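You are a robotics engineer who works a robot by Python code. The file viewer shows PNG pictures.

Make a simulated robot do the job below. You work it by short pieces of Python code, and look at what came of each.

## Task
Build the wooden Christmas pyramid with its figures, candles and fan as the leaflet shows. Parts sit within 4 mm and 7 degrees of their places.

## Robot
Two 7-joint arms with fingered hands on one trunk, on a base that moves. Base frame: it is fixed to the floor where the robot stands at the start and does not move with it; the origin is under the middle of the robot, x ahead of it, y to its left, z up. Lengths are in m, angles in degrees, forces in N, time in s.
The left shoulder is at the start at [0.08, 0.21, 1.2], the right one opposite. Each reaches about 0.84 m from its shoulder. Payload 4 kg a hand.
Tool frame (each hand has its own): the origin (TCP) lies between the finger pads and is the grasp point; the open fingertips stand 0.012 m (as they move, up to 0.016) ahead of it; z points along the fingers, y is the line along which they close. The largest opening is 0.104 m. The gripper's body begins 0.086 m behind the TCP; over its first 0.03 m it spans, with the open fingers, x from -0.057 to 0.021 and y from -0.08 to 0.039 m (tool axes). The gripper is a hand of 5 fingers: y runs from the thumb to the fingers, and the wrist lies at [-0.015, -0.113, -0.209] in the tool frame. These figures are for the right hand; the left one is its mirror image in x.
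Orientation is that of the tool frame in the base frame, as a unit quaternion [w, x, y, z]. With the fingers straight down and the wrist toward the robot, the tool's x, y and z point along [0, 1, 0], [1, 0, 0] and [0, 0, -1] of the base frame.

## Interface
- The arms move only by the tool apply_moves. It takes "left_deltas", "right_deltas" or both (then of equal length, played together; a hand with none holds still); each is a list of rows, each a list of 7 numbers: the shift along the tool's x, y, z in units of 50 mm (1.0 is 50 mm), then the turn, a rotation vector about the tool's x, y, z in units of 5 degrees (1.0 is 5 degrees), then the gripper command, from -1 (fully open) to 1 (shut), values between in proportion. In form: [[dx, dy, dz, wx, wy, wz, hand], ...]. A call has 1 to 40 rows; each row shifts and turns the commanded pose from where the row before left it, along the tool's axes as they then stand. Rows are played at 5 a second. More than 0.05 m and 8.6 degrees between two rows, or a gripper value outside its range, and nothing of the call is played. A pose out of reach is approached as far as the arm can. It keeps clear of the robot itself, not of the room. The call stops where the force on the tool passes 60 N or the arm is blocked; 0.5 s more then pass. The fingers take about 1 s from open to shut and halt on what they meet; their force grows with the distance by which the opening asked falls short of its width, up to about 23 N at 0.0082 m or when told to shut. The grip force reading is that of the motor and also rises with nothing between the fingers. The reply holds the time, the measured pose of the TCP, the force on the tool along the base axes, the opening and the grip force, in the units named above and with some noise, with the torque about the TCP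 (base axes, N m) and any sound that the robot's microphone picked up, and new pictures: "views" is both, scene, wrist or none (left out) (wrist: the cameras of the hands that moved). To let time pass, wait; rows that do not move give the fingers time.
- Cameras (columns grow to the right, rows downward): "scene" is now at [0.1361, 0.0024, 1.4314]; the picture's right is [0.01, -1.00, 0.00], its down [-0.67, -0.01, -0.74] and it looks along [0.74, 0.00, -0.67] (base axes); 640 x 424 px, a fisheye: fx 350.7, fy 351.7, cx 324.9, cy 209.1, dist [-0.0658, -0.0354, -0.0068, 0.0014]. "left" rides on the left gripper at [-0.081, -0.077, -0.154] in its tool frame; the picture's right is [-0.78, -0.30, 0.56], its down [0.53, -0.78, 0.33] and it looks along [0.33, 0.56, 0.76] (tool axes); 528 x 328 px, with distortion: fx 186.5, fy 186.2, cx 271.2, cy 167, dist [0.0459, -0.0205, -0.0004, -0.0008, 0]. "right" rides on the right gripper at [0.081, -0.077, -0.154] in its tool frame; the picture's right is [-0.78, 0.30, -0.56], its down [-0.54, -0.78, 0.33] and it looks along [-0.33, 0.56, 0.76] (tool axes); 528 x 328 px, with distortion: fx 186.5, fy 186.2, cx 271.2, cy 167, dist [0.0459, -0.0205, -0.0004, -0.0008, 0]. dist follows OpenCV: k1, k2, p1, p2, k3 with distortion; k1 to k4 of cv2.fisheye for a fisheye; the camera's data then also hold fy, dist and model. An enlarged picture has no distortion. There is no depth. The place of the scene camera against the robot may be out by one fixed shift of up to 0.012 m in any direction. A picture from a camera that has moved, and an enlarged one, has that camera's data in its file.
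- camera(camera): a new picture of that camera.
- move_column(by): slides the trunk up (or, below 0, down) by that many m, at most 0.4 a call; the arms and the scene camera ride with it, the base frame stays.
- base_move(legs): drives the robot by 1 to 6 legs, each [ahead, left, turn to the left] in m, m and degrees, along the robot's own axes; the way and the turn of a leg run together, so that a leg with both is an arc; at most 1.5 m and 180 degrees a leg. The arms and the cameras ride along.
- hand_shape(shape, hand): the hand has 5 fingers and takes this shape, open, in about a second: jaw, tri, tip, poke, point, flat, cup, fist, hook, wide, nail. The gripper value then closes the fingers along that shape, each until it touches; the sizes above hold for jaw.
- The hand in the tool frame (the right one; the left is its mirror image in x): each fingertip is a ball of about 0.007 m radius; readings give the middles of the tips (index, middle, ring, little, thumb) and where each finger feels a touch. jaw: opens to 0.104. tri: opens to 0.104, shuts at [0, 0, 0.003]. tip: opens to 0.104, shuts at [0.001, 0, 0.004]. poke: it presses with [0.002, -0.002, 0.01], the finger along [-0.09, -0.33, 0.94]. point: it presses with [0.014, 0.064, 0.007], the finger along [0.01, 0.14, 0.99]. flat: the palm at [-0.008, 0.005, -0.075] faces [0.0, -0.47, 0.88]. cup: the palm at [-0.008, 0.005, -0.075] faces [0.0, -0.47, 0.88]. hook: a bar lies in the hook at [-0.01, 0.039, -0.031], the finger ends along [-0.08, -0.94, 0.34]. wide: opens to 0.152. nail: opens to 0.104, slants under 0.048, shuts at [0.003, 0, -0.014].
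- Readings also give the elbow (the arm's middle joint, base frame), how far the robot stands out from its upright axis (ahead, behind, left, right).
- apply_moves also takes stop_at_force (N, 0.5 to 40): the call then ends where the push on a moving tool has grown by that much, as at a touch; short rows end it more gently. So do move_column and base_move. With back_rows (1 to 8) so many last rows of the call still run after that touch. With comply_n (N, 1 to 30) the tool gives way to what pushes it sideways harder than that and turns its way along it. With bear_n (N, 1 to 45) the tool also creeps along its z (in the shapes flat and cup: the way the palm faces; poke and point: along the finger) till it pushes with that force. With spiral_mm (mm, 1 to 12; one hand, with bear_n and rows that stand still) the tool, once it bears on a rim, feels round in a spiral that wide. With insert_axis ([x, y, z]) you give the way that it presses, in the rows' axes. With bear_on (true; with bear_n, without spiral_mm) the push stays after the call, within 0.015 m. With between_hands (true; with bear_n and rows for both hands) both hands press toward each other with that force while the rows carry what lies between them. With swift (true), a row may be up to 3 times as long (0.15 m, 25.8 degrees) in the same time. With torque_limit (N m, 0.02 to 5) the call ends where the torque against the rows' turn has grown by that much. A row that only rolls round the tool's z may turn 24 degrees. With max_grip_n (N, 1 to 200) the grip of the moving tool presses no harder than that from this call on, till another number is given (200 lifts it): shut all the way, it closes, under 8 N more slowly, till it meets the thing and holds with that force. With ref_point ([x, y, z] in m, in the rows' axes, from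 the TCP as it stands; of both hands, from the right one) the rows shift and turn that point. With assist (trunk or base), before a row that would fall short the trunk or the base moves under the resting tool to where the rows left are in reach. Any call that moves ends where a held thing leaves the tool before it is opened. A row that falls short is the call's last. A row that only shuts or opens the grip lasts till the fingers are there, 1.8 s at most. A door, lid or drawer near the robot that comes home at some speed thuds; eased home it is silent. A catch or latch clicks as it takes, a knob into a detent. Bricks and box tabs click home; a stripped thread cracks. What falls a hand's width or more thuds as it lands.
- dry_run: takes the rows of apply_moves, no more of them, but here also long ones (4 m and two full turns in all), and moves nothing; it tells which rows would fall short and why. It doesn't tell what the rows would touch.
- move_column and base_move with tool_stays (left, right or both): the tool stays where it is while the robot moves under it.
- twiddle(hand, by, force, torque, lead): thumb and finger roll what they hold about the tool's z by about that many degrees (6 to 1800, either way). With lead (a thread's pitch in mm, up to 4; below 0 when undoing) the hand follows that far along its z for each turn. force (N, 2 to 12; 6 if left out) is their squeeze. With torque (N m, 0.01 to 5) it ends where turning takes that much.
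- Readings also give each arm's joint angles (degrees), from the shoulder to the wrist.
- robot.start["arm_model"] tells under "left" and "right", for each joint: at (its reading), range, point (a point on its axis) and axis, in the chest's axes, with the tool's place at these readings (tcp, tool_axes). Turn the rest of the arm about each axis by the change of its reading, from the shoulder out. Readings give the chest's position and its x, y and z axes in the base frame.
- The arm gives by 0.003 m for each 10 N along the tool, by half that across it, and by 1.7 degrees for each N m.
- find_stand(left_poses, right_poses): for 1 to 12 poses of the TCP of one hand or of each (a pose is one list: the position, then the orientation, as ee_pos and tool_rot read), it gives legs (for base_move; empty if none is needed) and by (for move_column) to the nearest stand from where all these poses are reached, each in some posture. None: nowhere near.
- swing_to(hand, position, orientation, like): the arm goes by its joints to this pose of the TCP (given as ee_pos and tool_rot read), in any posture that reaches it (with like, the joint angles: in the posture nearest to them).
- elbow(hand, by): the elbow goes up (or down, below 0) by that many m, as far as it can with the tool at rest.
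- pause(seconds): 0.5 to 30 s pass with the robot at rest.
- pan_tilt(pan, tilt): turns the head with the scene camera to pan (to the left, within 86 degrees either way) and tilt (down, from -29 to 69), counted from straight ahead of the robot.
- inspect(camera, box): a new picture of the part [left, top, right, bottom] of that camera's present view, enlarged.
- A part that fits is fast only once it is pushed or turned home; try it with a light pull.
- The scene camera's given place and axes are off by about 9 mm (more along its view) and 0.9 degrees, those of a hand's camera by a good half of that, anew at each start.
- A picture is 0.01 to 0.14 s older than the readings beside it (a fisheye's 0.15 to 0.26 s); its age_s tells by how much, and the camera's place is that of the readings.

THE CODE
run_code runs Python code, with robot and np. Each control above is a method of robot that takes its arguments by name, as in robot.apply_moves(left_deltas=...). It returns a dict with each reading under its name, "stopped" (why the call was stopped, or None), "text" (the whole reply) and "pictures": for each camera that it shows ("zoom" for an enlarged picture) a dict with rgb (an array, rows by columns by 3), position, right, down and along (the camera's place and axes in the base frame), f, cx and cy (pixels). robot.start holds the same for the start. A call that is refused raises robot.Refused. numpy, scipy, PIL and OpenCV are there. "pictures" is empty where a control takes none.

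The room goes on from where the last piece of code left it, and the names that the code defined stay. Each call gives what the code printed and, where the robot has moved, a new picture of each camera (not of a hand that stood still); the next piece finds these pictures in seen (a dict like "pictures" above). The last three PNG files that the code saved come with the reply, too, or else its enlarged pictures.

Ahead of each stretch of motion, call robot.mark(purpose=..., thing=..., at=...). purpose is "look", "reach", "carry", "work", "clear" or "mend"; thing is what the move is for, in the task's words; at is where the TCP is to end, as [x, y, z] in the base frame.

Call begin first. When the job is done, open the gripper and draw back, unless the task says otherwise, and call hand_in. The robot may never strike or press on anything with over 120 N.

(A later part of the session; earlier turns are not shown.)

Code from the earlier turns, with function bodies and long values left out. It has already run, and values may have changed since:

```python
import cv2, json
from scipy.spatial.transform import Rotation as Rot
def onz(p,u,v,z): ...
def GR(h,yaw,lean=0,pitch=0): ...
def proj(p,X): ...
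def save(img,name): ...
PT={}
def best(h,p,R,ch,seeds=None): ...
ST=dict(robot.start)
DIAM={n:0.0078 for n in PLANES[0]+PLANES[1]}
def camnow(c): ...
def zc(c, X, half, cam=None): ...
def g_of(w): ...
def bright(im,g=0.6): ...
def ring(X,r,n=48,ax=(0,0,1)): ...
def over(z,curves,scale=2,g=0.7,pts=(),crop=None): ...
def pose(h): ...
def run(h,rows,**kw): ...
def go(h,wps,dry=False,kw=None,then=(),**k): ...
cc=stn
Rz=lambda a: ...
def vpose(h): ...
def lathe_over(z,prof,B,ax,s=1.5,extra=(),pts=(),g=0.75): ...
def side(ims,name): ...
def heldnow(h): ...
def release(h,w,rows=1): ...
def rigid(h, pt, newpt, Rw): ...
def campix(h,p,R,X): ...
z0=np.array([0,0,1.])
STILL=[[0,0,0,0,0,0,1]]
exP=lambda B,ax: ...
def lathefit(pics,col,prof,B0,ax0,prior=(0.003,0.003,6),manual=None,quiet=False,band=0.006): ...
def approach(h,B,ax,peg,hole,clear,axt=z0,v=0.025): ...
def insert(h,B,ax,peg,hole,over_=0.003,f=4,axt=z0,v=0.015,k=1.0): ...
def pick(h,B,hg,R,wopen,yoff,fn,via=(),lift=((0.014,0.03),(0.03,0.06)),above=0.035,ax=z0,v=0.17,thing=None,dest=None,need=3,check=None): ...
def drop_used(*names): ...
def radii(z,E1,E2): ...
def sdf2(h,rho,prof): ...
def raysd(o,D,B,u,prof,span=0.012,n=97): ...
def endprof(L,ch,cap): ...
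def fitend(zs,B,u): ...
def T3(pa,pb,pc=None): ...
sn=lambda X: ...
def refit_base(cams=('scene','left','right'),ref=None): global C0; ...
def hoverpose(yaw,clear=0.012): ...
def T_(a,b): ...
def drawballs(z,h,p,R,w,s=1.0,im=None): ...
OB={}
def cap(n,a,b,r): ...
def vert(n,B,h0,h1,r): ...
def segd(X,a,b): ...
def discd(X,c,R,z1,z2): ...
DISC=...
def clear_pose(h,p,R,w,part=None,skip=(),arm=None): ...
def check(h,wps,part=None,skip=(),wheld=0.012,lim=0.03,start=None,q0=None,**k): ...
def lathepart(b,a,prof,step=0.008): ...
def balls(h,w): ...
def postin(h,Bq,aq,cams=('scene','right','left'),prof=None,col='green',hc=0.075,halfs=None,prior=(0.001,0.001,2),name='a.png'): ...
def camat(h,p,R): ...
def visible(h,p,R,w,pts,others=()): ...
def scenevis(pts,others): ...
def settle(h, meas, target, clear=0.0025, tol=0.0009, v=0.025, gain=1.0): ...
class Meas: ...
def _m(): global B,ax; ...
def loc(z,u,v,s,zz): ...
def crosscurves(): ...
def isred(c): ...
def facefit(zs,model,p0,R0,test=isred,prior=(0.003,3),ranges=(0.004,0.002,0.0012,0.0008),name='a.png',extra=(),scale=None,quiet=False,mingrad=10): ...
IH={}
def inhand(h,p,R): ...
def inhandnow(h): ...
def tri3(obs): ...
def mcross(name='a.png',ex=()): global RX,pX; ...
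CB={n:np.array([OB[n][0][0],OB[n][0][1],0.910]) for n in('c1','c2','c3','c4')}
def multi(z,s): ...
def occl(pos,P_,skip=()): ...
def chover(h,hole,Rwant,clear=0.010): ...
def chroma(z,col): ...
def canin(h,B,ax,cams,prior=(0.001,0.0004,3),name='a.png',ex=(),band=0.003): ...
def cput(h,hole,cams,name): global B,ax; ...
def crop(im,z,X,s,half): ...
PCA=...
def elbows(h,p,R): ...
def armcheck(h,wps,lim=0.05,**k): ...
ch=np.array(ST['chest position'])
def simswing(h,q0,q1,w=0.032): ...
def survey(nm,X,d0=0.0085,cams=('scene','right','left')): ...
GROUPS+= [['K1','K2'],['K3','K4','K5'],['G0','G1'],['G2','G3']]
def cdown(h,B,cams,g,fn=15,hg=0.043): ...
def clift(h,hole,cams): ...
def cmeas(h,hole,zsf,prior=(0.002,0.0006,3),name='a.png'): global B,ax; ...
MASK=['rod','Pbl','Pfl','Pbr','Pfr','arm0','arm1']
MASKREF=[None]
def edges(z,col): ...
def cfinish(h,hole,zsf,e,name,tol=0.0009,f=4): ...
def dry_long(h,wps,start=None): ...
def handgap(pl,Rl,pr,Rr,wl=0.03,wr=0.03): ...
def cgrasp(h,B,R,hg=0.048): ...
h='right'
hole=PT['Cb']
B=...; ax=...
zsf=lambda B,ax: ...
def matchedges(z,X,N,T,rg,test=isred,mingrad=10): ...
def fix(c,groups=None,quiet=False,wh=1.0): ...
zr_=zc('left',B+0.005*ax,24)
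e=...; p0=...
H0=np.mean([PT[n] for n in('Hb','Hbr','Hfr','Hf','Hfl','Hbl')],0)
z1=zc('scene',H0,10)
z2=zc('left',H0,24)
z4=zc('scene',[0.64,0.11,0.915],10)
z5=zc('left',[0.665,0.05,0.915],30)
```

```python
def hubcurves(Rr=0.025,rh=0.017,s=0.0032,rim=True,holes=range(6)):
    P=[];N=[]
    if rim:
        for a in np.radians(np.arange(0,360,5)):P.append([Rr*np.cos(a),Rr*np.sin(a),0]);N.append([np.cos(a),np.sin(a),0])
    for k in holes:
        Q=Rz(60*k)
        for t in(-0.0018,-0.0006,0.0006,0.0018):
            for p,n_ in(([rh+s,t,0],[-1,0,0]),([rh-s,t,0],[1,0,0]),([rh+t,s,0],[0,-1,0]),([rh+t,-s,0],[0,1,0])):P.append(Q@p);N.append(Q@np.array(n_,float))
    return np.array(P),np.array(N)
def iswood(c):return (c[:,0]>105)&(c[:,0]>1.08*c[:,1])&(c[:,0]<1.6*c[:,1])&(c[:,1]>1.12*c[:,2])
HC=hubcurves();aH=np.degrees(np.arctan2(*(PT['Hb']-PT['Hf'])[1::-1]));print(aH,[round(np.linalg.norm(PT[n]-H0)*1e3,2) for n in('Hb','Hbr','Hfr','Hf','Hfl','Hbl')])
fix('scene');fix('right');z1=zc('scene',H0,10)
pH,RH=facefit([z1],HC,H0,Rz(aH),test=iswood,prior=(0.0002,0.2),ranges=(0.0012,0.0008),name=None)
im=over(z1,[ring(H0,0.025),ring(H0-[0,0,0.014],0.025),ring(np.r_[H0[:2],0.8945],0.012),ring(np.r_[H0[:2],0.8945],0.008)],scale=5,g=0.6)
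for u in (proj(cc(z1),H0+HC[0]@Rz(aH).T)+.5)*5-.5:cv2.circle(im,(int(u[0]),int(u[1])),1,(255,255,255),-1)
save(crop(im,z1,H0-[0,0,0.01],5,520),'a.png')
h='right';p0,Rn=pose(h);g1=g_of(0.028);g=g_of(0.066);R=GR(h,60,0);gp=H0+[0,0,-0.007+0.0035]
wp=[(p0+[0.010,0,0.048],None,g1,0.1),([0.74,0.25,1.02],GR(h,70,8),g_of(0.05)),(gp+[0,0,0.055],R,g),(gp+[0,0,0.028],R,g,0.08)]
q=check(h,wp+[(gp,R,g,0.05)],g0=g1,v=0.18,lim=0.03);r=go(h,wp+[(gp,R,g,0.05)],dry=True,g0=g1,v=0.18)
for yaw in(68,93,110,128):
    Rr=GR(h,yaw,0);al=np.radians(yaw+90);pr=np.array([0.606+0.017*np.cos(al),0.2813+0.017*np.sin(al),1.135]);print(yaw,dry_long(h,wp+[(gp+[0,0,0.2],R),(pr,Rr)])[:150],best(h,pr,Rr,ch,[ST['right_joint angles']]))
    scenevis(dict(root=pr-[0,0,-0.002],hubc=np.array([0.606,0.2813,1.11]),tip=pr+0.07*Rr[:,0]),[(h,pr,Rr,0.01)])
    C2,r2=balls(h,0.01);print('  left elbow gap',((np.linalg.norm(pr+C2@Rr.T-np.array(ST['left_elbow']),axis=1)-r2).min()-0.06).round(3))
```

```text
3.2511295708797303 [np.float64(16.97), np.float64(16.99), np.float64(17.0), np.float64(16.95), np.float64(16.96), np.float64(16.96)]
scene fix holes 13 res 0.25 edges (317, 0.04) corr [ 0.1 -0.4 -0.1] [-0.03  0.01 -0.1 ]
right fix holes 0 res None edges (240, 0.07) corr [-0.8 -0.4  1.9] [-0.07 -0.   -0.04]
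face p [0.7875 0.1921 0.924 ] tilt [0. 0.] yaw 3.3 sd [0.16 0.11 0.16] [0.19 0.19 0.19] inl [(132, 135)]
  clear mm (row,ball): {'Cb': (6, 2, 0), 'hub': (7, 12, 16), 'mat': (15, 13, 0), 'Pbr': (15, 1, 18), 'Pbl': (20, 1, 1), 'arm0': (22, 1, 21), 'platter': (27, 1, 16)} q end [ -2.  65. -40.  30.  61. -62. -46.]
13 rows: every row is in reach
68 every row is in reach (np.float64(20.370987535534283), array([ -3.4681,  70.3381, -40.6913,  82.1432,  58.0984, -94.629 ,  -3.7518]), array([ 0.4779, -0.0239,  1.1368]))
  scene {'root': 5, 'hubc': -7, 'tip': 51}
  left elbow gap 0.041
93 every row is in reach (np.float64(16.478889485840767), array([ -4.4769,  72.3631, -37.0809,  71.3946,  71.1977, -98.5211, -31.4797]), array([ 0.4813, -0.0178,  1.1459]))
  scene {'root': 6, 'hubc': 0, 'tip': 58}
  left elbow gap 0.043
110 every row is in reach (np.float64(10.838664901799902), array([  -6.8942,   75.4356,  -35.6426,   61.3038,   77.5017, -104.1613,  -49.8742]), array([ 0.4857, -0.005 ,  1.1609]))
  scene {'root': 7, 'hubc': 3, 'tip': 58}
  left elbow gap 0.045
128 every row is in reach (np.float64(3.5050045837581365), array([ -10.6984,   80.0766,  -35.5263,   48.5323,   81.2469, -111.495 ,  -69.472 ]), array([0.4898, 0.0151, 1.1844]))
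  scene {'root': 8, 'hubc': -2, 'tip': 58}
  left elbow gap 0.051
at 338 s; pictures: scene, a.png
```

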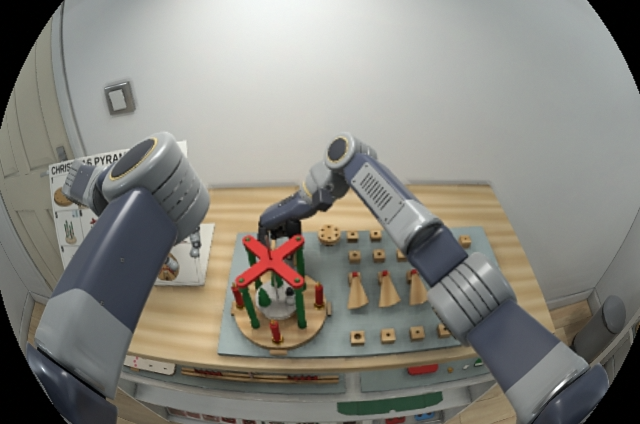

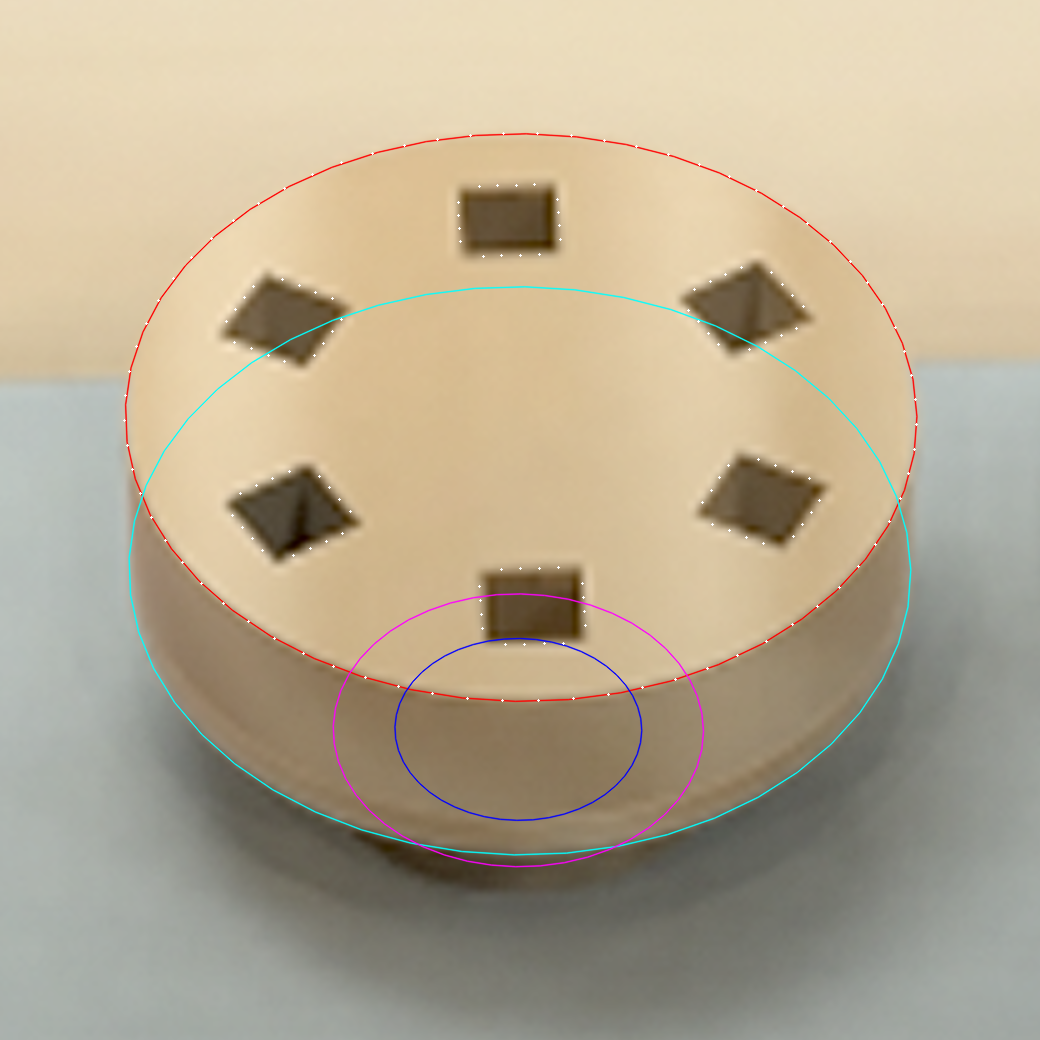

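```python
HC=hubcurves(s=0.00315)
robot.mark(purpose='clear',thing='candle',at=[float(x) for x in wp[0][0]])
r=release(h,0.028)
robot.mark(purpose='reach',thing='hub',at=[float(x) for x in gp])
r=go(h,wp,v=0.18,then=[[0,0,0,0,0,0,g]])
for c in('scene','right','left'):fix(c)
pv,Rv=vpose(h);print('target in tool',Rv.T@(gp-pv)*1e3,ST['right_fingertips'])
MASKREF[0]=None
for n in('Cb','Cl','Cf','Cr'):
    zs=[z for z in(zc('scene',PT[n]+[0,0,0.03],24),zc('left',PT[n]+[0,0,0.03],45),zc('right',PT[n]+[0,0,0.03],70)) if z is not None];MASKREF[0]=PT[n]+[0,0,0.035];MASK[:]=['rod','Pbl','Pfl','Pbr','Pfr','arm0','arm1']
    Bq,aq=lathefit(zs,'candle',PCA[2:],PT[n],z0,prior=(0.001,0.002,2),band=0.003);print(n,(Bq-PT[n])*1e3)
MASKREF[0]=None
side([zc('left',PT['Cb']+[0,0,0.02],45)['rgb'],zc('right',H0,80)['rgb'],zc('left',H0,30)['rgb']],'a.png')
```

```text
>> left_mean force: [0.08, 0.17, -0.01]
  >> right_mean force: [0.13, 0.06, 0.41]
right est [0.681  0.284  0.9568] meas-pred mm [-0.3 -0.2 -0.4] deg [-0.  0. -0.] F [0.9, 0.1, 0.5] T [0.01, 0.0, 0.02] w 0.029 gf 0.0 q [-10  68 -35  28  73 -82 -52] t 339.6
right est [0.7872 0.1926 0.9474] meas-pred mm [-0.3  0.8 -1.5] deg [-0.2  0.2 -0.3] F [0.7, 0.9, 0.4] T [-0.02, 0.0, -0.03] w 0.0635 gf 0.1 q [ -1  66 -38  36  58 -66 -42] t 342.0
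scene fix holes 11 res 0.28 edges (317, 0.07) corr [ 0.1 -0.3 -0.2] [-0.02  0.02 -0.08]
right fix holes 2 res 0.53 edges None corr [ 1.1 -0.5  0.5] [0.02 0.23 0.06]
left fix holes 5 res 0.15 edges (303, 0.08) corr [0.9 0.7 0.3] [-0.03  0.08 -0.01]
target in tool [ 0.6496 -1.7235 27.1002] [[0.0097, 0.0402, 0.004], [-0.0086, 0.0383, 0.0037], [-0.0248, -0.007, -0.0563], [-0.0365, -0.0074, -0.0617], [-0.0007, -0.041, 0.0031]]
lathe B [0.68   0.2851 0.9101] tilt deg [-0.1  0.2] sd [0.06 0.13 0.18] [0.14 0.28] inl [(1.0, -0.2), (0.73, -0.15), (0.87, 0.03)]
Cb [ 0.6163 -0.7788 -0.1582]
lathe B [0.601  0.3551 0.9106] tilt deg [0.1 0.1] sd [0.07 0.07 0.19] [0.16 0.17] inl [(0.91, -0.01), (0.87, -0.03)]
Cl [-0.6841 -0.507   0.2826]
lathe B [0.5317 0.2778 0.9111] tilt deg [-0.1 -0.2] sd [0.07 0.08 0.2 ] [0.16 0.19] inl [(0.89, -0.03), (0.81, -0.01)]
Cf [-0.2995  0.0725  0.8605]
lathe B [0.6094 0.2075 0.9107] tilt deg [0.5 0.1] sd [0.12 0.07 0.31] [0.26 0.16] inl [(0.87, 0.0), (0.73, 0.0)]
Cr [-0.2153 -0.5406  0.4782]
at 342 s; pictures: scene, right, a.png
```

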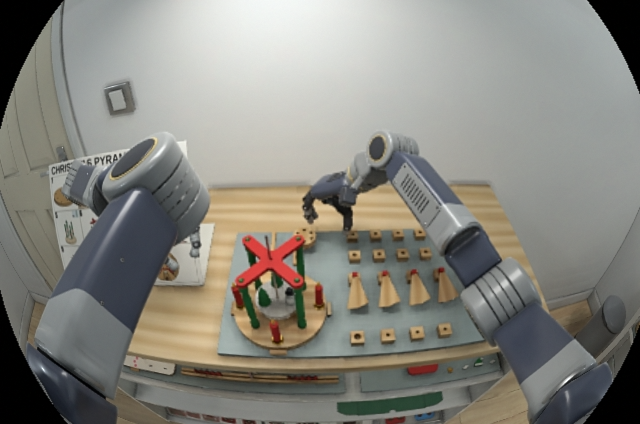

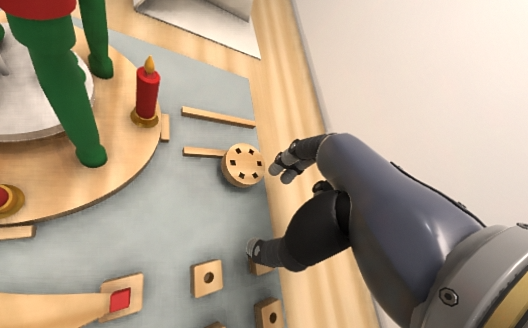

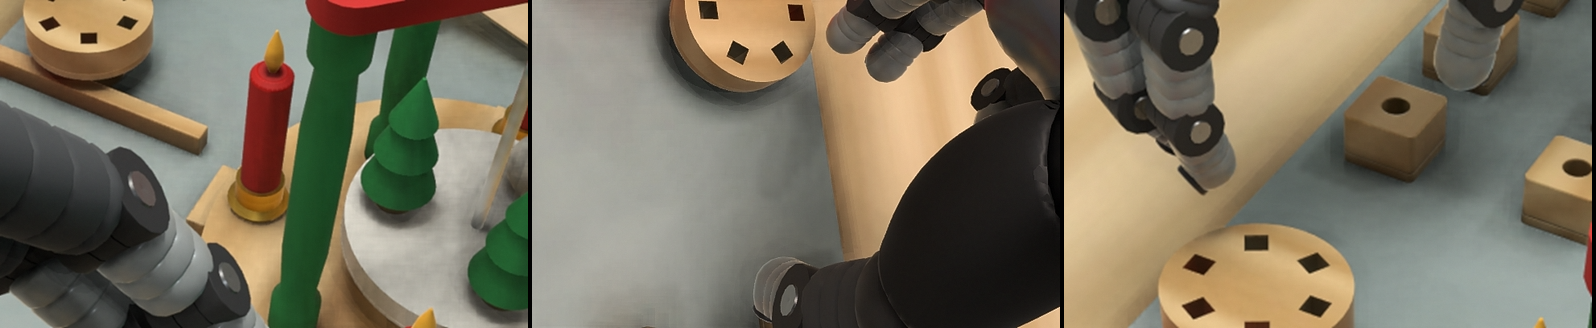

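```python
drop_used('Hb','Hbr','Hfr','Hf','Hfl','Hbl');PT['K8']=CB['c3'].copy();DIAM['K8']=0.0087;GROUPS[[i for i,g_ in enumerate(GROUPS) if 'K3' in g_][0]].append('K8')
for c in('scene','right','left'):fix(c)
print([l for l in r['text'].split('\n') if 'sound' in l or 'hear' in l or 'mic' in l])
cam=camnow('right');Hn=onz(cc(cam),243,163,0.924);print(Hn)
zs=[zc('scene',Hn,22),zc('right',Hn,50),zc('left',Hn,36)]
best_=None
for a0 in(aH,aH+15,aH+30,aH+45):
    p_,R_=facefit(zs,HC,Hn,Rz(a0),test=iswood,prior=(0.004,6),ranges=(0.005,0.003,0.0015,0.0008),name=None)
pH,RH=facefit(zs,HC,Hn,Rz(aH),test=iswood,prior=(0.004,6),ranges=(0.005,0.003,0.0015,0.0008))
```

```text
scene fix holes 12 res 0.35 edges (317, 0.07) corr [ 0.1 -0.3 -0.2] [-0.02  0.02 -0.08]
right fix holes 2 res 0.53 edges None corr [ 1.1 -0.5  0.5] [0.02 0.23 0.06]
left fix holes 6 res 0.14 edges (303, 0.08) corr [0.9 0.7 0.2] [-0.03  0.08 -0.01]
[]
[0.7725 0.2445 0.924 ]
face p [0.7772 0.2449 0.9237] tilt [-0.1  0.1] yaw 3.9 sd [0.14 0.08 0.14] [0.41 0.47 0.41] inl [(103, 103), (143, 154), (120, 155)]
face p [0.7771 0.2449 0.9237] tilt [-0.   0.1] yaw 4.0 sd [0.14 0.08 0.14] [0.41 0.47 0.41] inl [(103, 103), (140, 154), (123, 155)]
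face p [0.7771 0.2449 0.9237] tilt [-0.3  0.2] yaw 27.0 sd [0.22 0.13 0.21] [0.56 0.87 2.28] inl [(33, 35), (58, 65), (55, 70)]
face p [0.7772 0.2449 0.9237] tilt [-0.1  0.1] yaw 63.8 sd [0.14 0.08 0.14] [0.41 0.46 0.41] inl [(103, 103), (148, 154), (113, 155)]
face p [0.7772 0.2449 0.9237] tilt [-0.1  0.1] yaw 3.9 sd [0.14 0.08 0.14] [0.41 0.47 0.41] inl [(103, 103), (143, 154), (120, 155)]
at 342 s; pictures: a.png
```

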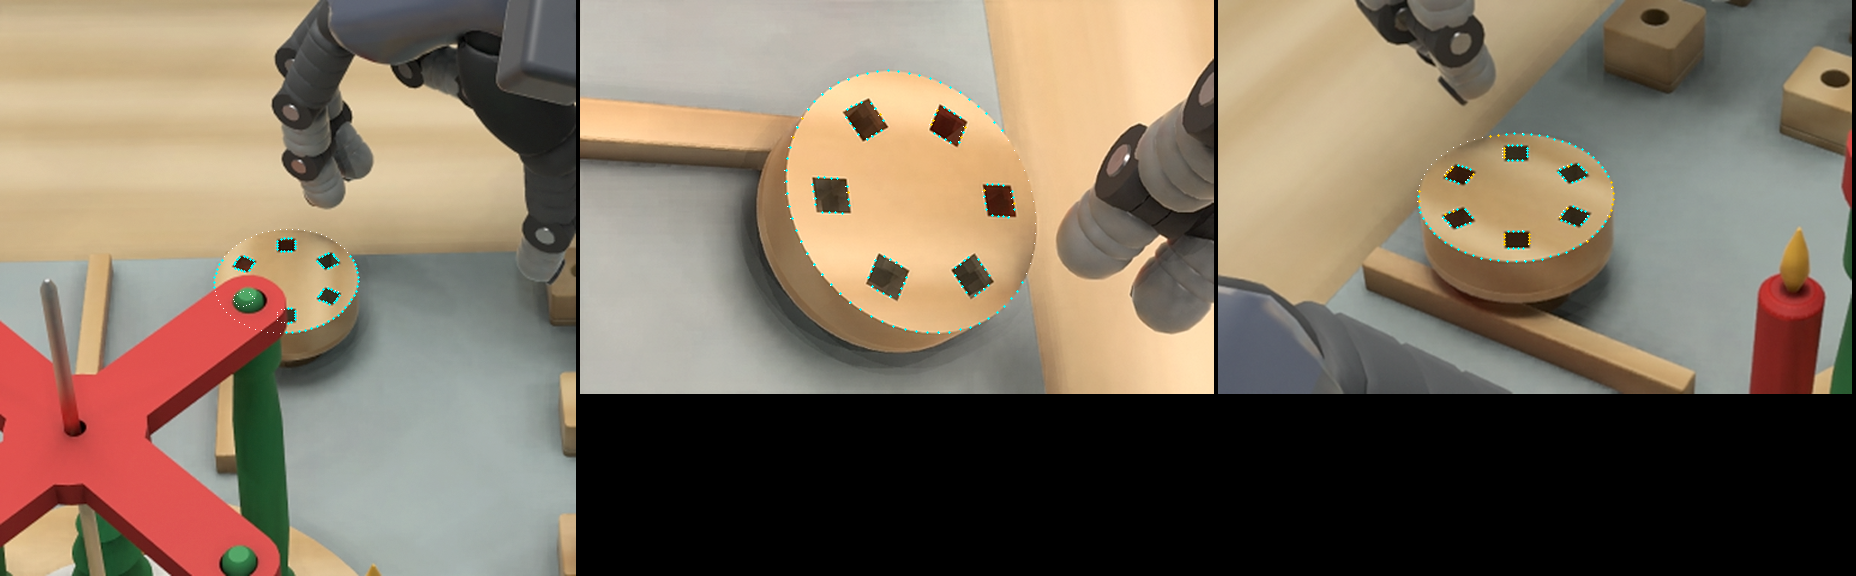

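```python
H0=pH.copy();DISC['hub']=(H0,0.025,0.88,0.924);gp=H0+[0,0,-0.0068+0.0035]
for yaw in(25,40,55,62,66,70):
    for pitch in(0,4):
        R=GR(h,yaw,0,pitch);o=clear_pose(h,gp,R,0.066);b=best(h,gp,R,ch,[ST['right_joint angles']])
        print(yaw,pitch,{k:(round(d*1e3),j) for k,(d,j) in o.items() if d<0.03 and k not in('hub','mat')},None if b is None else b[1].round(0),(R@[0.085,-0.084,-0.163]+gp).round(3))
```

```text
25 0 {'Pbr': (28, 43), 'arm0': (25, 42), 'arm1': (27, 42)} [ -7.  60. -45.  45.  29. -59.  15.] [0.665 0.286 1.083]
25 4 {'rod': (28, 42), 'Pbr': (16, 43), 'Pbl': (28, 42), 'arm0': (14, 42), 'arm1': (20, 42)} [ -6.  57. -45.  50.  26. -56.  16.] [0.655 0.282 1.077]
40 0 {'Pbr': (11, 42), 'arm0': (10, 42)} [ -6.  61. -43.  41.  42. -57.  -8.] [0.658 0.256 1.083]
40 4 {'Pbr': (2, 42), 'arm0': (0, 42)} [ -4.  58. -43.  46.  41. -54.  -8.] [0.65  0.249 1.077]
55 0 {'Pbr': (13, 42), 'arm0': (12, 42)} [ -8.  65. -40.  32.  54. -58. -33.] [0.659 0.225 1.083]
55 4 {'Pbr': (12, 42), 'arm0': (10, 42)} [ -5.  61. -39.  37.  55. -56. -34.] [0.653 0.216 1.077]
62 0 {'Pbr': (21, 42), 'arm0': (20, 42)} [ -9.  67. -38.  26.  59. -60. -44.] [0.663 0.211 1.083]
62 4 {'Pbr': (23, 42), 'arm0': (21, 42)} [ -7.  64. -37.  31.  60. -58. -45.] [0.657 0.201 1.077]
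66 0 {'Pbr': (27, 42), 'arm0': (26, 42)} [-10.  69. -37.  22.  62. -61. -51.] [0.665 0.203 1.083]
66 4 {'Pbr': (30, 42), 'arm0': (28, 42)} [ -8.  66. -36.  27.  63. -60. -52.] [0.661 0.193 1.077]
70 0 {} [-11.  71. -36.  16.  65. -62. -58.] [0.669 0.195 1.083]
70 4 {} [ -9.  68. -34.  22.  66. -61. -59.] [0.665 0.185 1.077]
at 342 s; pictures: none, as the robot has not moved
```

```python
import inspect as _i
ims=[]
for c in('scene','left','right'):
    r=robot.camera(camera=c);ims.append(bright(r['pictures'][c]['rgb'],0.8))
side(ims,'all.png')
zs=[z for z in [zc('scene',H0,30),zc('left',H0,40),zc('right',H0,70)] if z is not None]
side([over(z,[H0+0.025*np.c_[np.cos(np.linspace(0,6.3,60)),np.sin(np.linspace(0,6.3,60)),np.zeros(60)]],scale=1) for z in zs],'hub.png')
```

```text
at 342 s; pictures: all.png, hub.png
```

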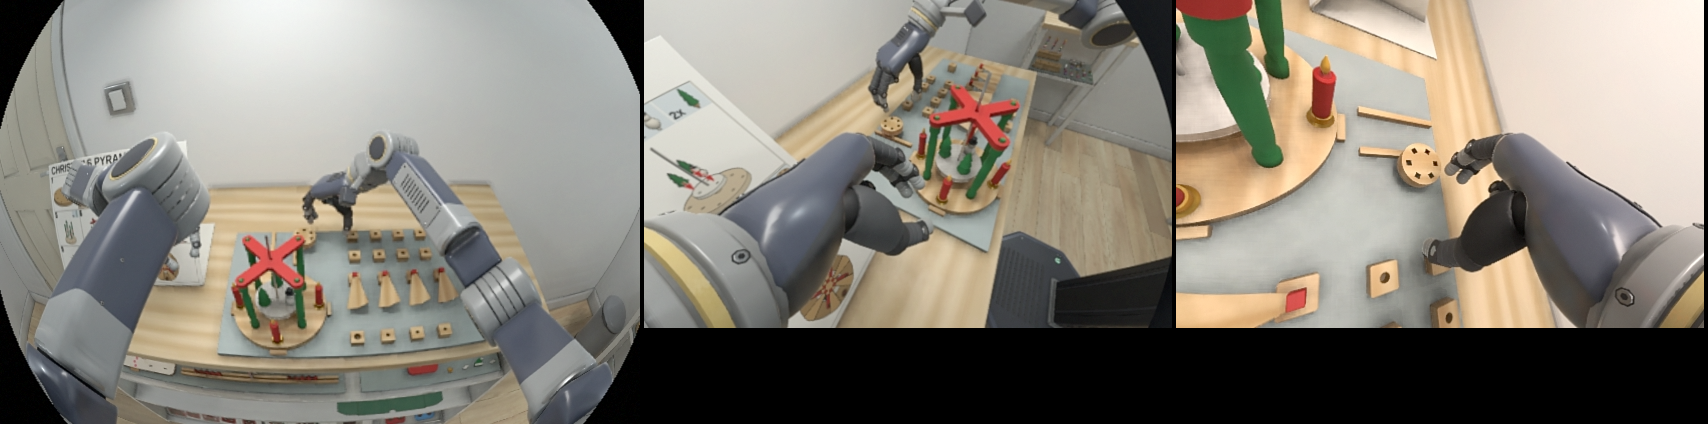

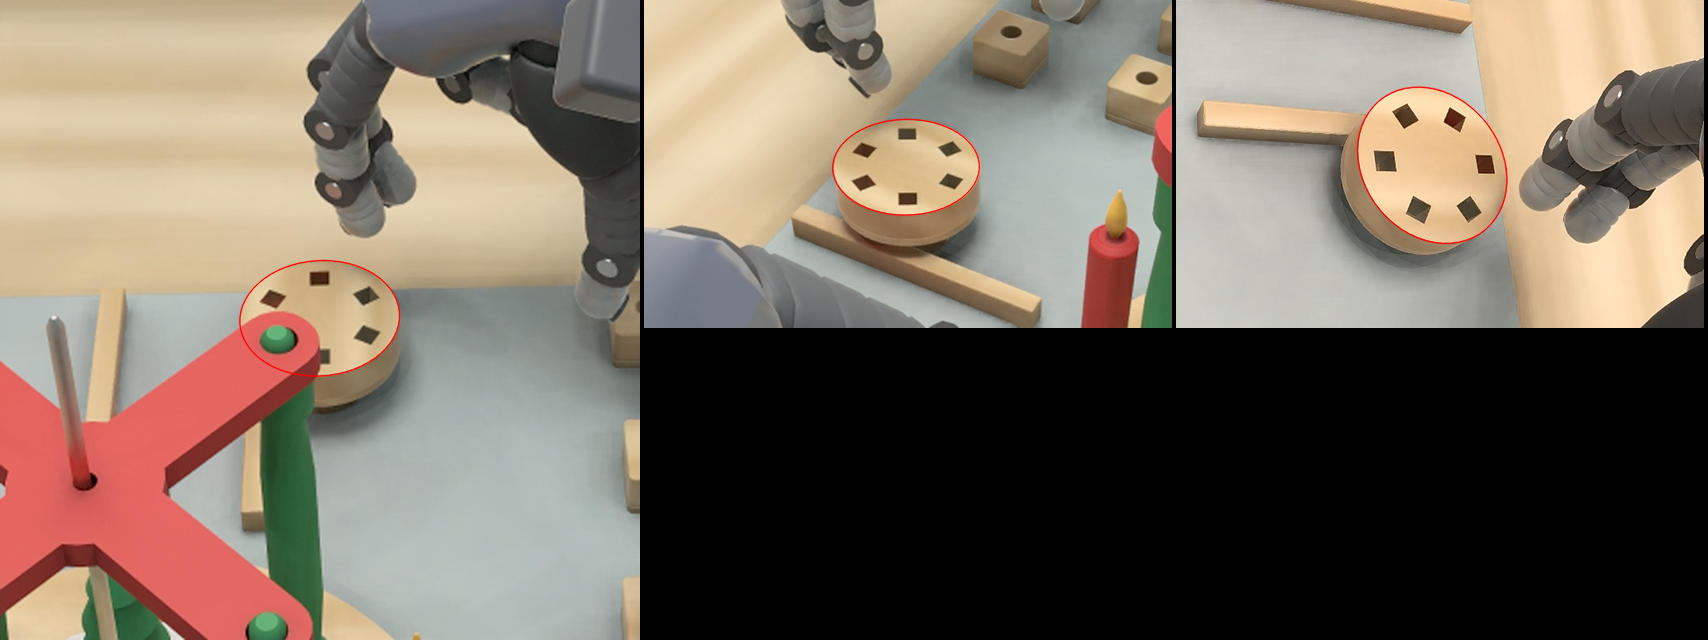

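```python
print(ST['right_fingertips'],ST['right_gripper_width'])
p,R=pose('right');print(p, vpose('right')[0])
Rg=GR('right',62,0)
wps=[(p+[-0.003,0.012,0.006],None,g),(gp+[0,-0.008,0.030],Rg,g),(gp+[0,0,0.014],Rg,g)]
q=check('right',wps,v=0.1,blend=0.015)
q=check('right',[(gp,Rg,g)],start=(gp+[0,0,0.014],Rg),q0=q,v=0.05)
go('right',wps,dry=True,v=0.1,blend=0.015)
print(dry_long('right',wps+[(gp,Rg)]))
```

```text
[[0.0097, 0.0402, 0.004], [-0.0086, 0.0383, 0.0037], [-0.0248, -0.007, -0.0563], [-0.0365, -0.0074, -0.0617], [-0.0007, -0.041, 0.0031]] 0.0635
[0.7872 0.1926 0.9474] [0.7888 0.1933 0.9475]
  clear mm (row,ball): {'hub': (9, 5, 16), 'mat': (29, 5, 0)} q end [ -8.  68. -38.  28.  59. -62. -43.]
  clear mm (row,ball): {'hub': (7, 2, 16), 'mat': (15, 3, 0), 'arm0': (20, 3, 42), 'Pbr': (21, 3, 42)} q end [ -9.  67. -38.  26.  59. -60. -44.]
5 rows: every row is in reach
every row is in reach
at 342 s; pictures: scene
```

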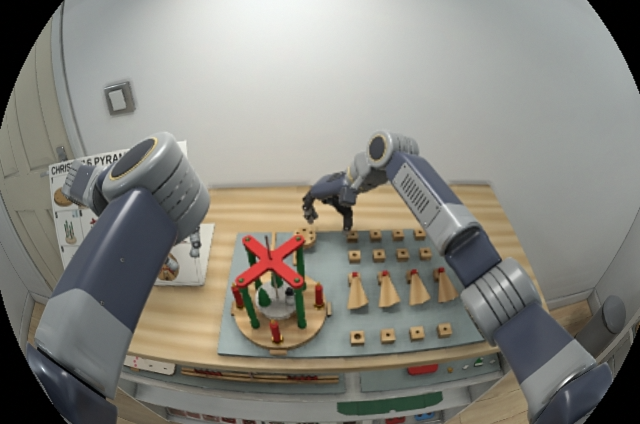

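```python
robot.mark(purpose='reach',thing='hub',at=[round(float(x),4) for x in gp])
r=go('right',wps,v=0.1,blend=0.015,then=[[0,0,0,0,0,0,g]])
fix('scene');fix('left');fix('right')
zs=[z for z in [zc('scene',H0,30),zc('left',H0,40),zc('right',H0,70)] if z is not None]
pH,RH=facefit(zs,HC,H0,Rz(3.9),test=iswood,prior=(0.004,6),ranges=(0.003,0.0015,0.0008),scale=1)
print(vpose('right')[0],pose('right')[0])
```

```text
right est [0.7775 0.2442 0.9329] meas-pred mm [ 0.5 -1.  -2.1] deg [-0.3 -0.1 -0.1] F [0.9, -0.5, -0.1] T [0.0, -0.01, 0.01] w 0.0635 gf 0.0 q [ -7  67 -40  31  59 -62 -41] t 343.6
scene fix holes 9 res 0.32 edges (317, 0.05) corr [ 0.1 -0.3 -0.1] [-0.01  0.02 -0.09]
left fix holes 6 res 0.15 edges (302, 0.08) corr [0.9 0.7 0.3] [-0.02  0.08 -0.01]
right fix: none
face p [0.7766 0.245  0.924 ] tilt [ 0.3 -0.1] yaw 4.1 sd [0.21 0.15 0.23] [0.6  0.75 0.69] inl [(47, 50), (91, 92), (18, 59)]
[0.7775 0.2438 0.9321] [0.7775 0.2442 0.9329]
at 344 s; pictures: scene, right, a.png
```

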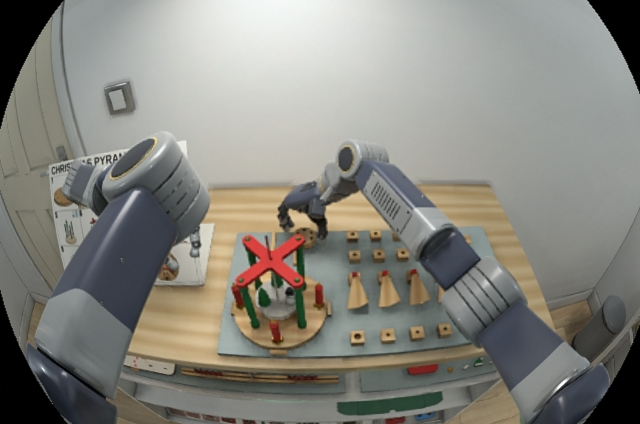

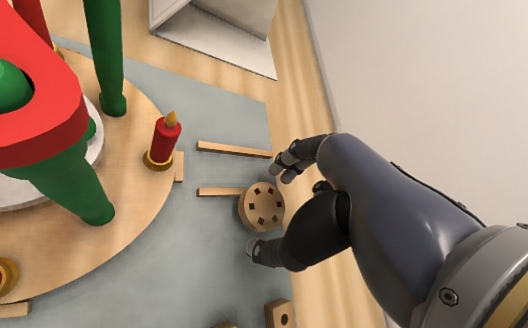

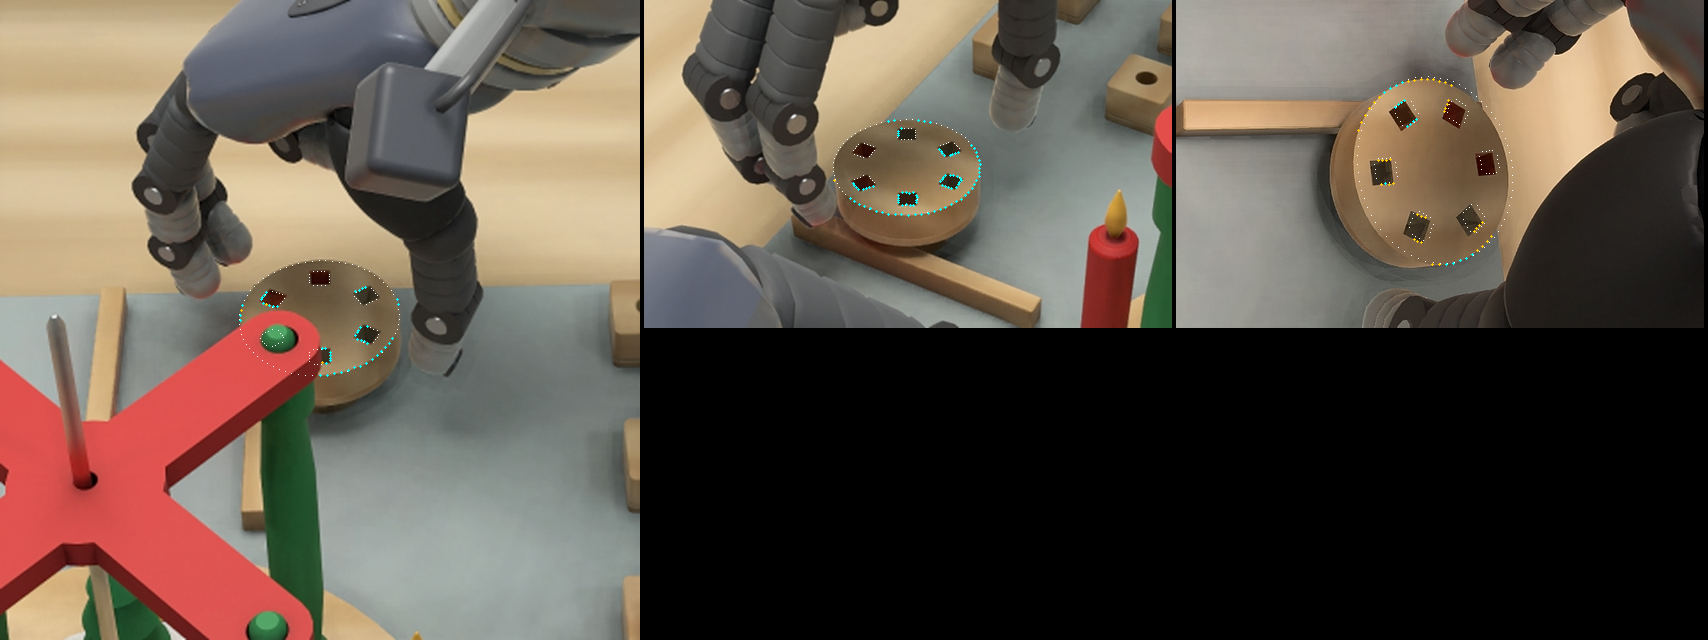

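```python
gp=np.array([0.7768,0.2450,0.9206])
p,R=pose('right');pv,Rv=vpose('right')
r=go('right',[(p+(gp-pv),Rg,g_of(0.060))],v=0.04,kw=dict(stop_at_force=5))
print(r['stopped'],vpose('right')[0])
if not r['stopped']:
    r=run('right',[[0,0,0,0,0,0,g_of(0.053)],[0,0,0,0,0,0,g_of(0.047)],[0,0,0,0,0,0,1],[0,0,0,0,0,0,1]],max_grip_n=18)
    print(r['text'][:900])
zs=[z for z in [zc('scene',H0,30),zc('left',H0,40),zc('right',H0,70)] if z is not None]
pH,RH=facefit(zs[:2],HC,H0,Rz(3.9),test=iswood,prior=(0.004,6),ranges=(0.003,0.0015,0.0008),scale=1)
pH2,RH2=facefit(zs[2:],HC,H0,Rz(3.9),test=iswood,prior=(0.004,6),ranges=(0.003,0.0015,0.0008),scale=1.5,name='b.png')
```

```text
right est [0.7763 0.2453 0.9214] meas-pred mm [-1.1 -0.3 -0.1] deg [ 0.1 -0.1 -0.1] F [0.2, 0.2, 0.3] T [0.03, 0.01, -0.02] w 0.0598 gf 0.0 q [ -7  66 -40  31  59 -61 -42] t 344.7
None [0.7758 0.2449 0.9212]
  >> left_mean force: [0.08, 0.15, 0.01]
  >> right_mean force: [-0.06, 0.04, 0.34]
right est [0.776  0.2452 0.9214] meas-pred mm [-0.7 -0.3  0.1] deg [ 0.1 -0.1 -0.1] F [-0.2, -0.4, 0.0] T [0.0, 0.01, 0.03] w 0.0406 gf 18.4 q [ -7  66 -40  31  59 -61 -42] t 346.6
  touch [[0.0071, 0.0241, 0.0037], [-0.0073, 0.0255, 0.0051], None, None, [-0.0014, -0.0219, 0.0024]] tips [[0.0094, 0.0281, 0.0038], [-0.0091, 0.0298, 0.0037], [-0.0002, -0.0275, 0.0026]]
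t: 346.6
left_ee_pos: [0.6133, 0.4405, 1.0289]
left_tool_rot: [0.129, 0.869, 0.371, -0.301]
left_force: [0.7, -0.6, 0.1]
left_mean force: [0.08, 0.15, 0.01]
left_ft_torque: [-0.01, -0.01, 0.0]
left_gripper_width: 0.0262
left_gripper_force: 0.0
left_shape: tri
left_fingertips: [[-0.009, 0.0214, 0.0039], [0.0074, 0.0206, 0.004], [0.0248, -0.0065, -0.0555], [0.037, -0.0075, -0.0616], [-0.0001, -0.0217, 0.0029]]
left_joint angles: [-2.8, 92.2, 108.2, 63.9, -68.6, -115.5, -87.4]
left_elbow: [0.4937, 0.3612, 1.2678]
right_ee_pos: [0.7751, 0.2456, 0.9217]
right_tool_rot: [0.001, 0.243, 0.97, 0.001]
right_force: [-0.2, -0.4, 0.0]
right_mean force: [-0.06, 0.04, 0.34]
right_ft_torque: [0.0, 0.01, 0.03]
right_gripper_width: 0.0406
right_gripper_force: 18.4
right_shape: tri
right_fingertips: [[0.0094, 0.0281, 0.0038], [-0.0091, 0.0298, 0.0037], [-0.0246, -0.0065, -0.0632], [-0.0363, -0.0065, -0.068
face p [0.7793 0.2454 0.9245] tilt [ 0.9 -0.3] yaw 5.4 sd [0.42 0.64 0.97] [1.58 2.64 1.94] inl [(6, 10), (46, 47)]
face p [0.7777 0.245  0.9226] tilt [ 0.8 -0.3] yaw 5.5 sd [1.1  0.42 1.56] [1.76 1.67 1.1 ] inl [(72, 75)]
at 347 s; pictures: scene, right, a.png, b.png
```

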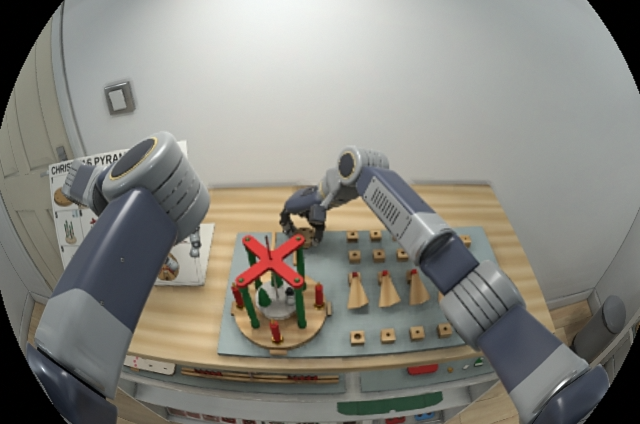

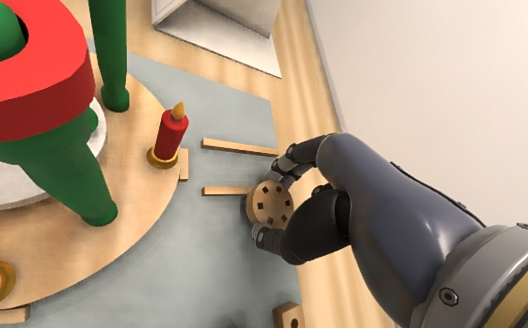

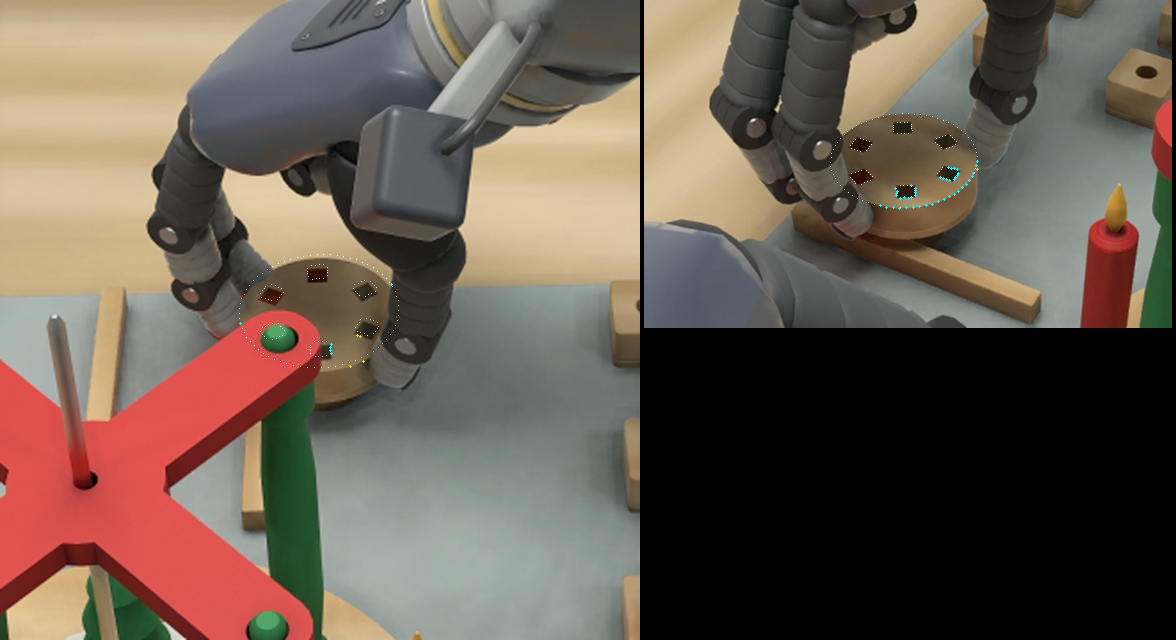

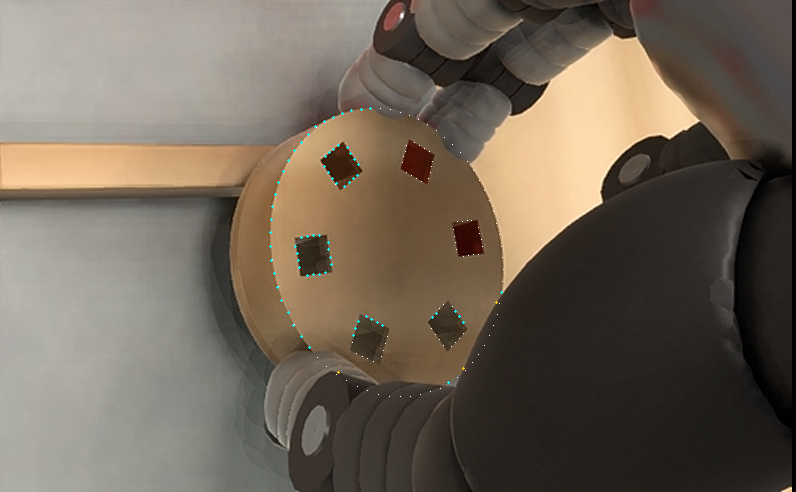

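```python
def ishub(c):
    c=np.asarray(c,float);return (c[...,0]>1.18*c[...,2])&(c[...,0]>c[...,1])&(c[...,0]>85)&(c[...,0]<1.6*c[...,1])
pH,RH=facefit(zs,HC,np.array([0.7785,0.2453,0.9243]),Rz(5.4),test=ishub,prior=(0.004,4),ranges=(0.002,0.0012,0.0008),scale=1,name=None)
inhand('right',pH,RH);print(IH['right'][0],np.degrees(Rot.from_matrix(IH['right'][1]@np.diag([1,-1,-1])).as_rotvec()))
RT=np.array([0.606,0.2813,1.1003])
z1=zc('scene',RT,14);z2=zc('left',RT,20)
side([over(z1,[],scale=1,pts=[RT]),over(z2,[],scale=1.5,pts=[RT])],'a.png')
DISC.pop('hub',None)
ihp,ihR=IH['right']
hp=np.array([[0.017*np.cos(a),0.017*np.sin(a),-0.007] for a in np.radians(np.arange(0,360,30))]+[[0.006*np.cos(a),0.006*np.sin(a),-0.023] for a in np.radians(np.arange(0,360,60))])
HPART=(ihp+hp@ihR.T,np.r_[[0.009]*12,[0.008]*6])
print(OB['rod'])
```

```text
face p [0.777  0.2451 0.9249] tilt [ 1.  -0.2] yaw 5.1 sd [0.37 0.18 0.36] [0.79 0.88 0.83] inl [(50, 53), (19, 44), (18, 112)]
[-0.0009  0.0008 -0.0035] [  1.4699  -0.1518 146.8284]
(array([0.6058, 0.2815, 0.94  ]), array([0.6058, 0.2815, 1.098 ]), 0.003)
at 347 s; pictures: a.png
```

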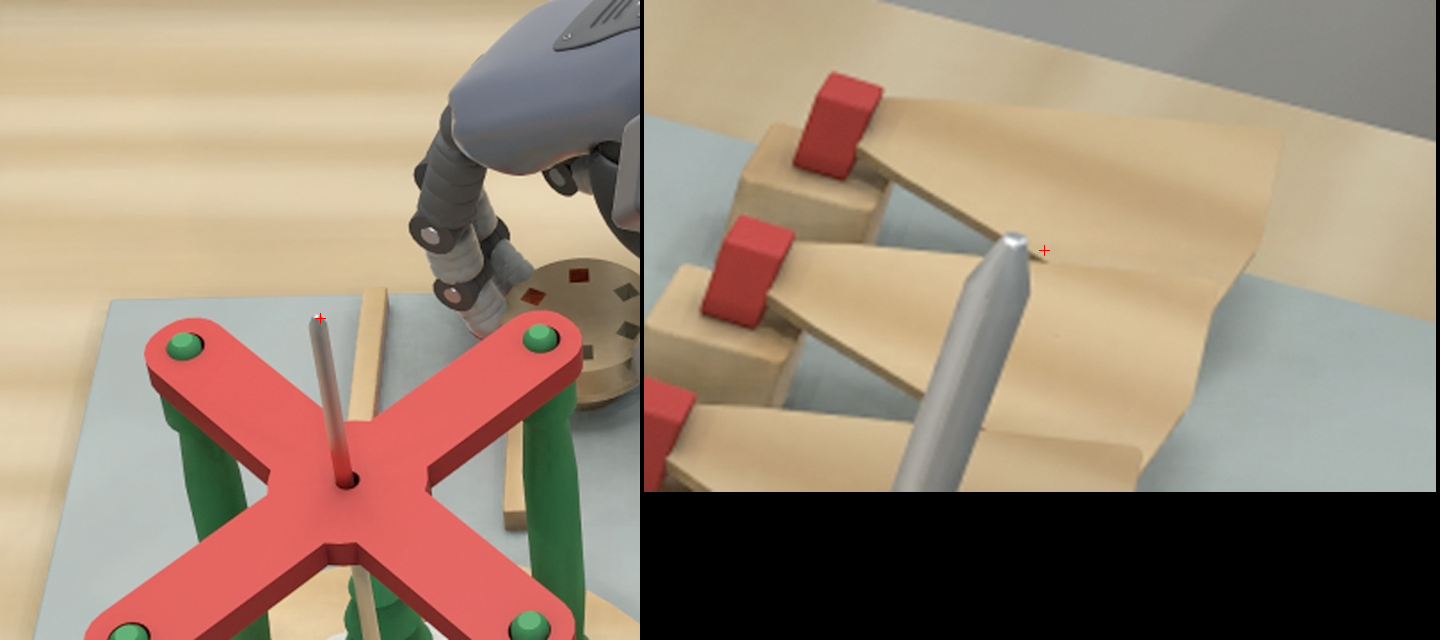

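```python
c1=z1['rgb'][290:350,290:350];c2=z2['rgb'][135:195,218:278]
side([cv2.resize(bright(c1,0.9),None,fx=10,fy=10,interpolation=cv2.INTER_CUBIC),cv2.resize(c2,None,fx=10,fy=10,interpolation=cv2.INTER_CUBIC)],'a.png')
```

```text
at 347 s; pictures: a.png
```

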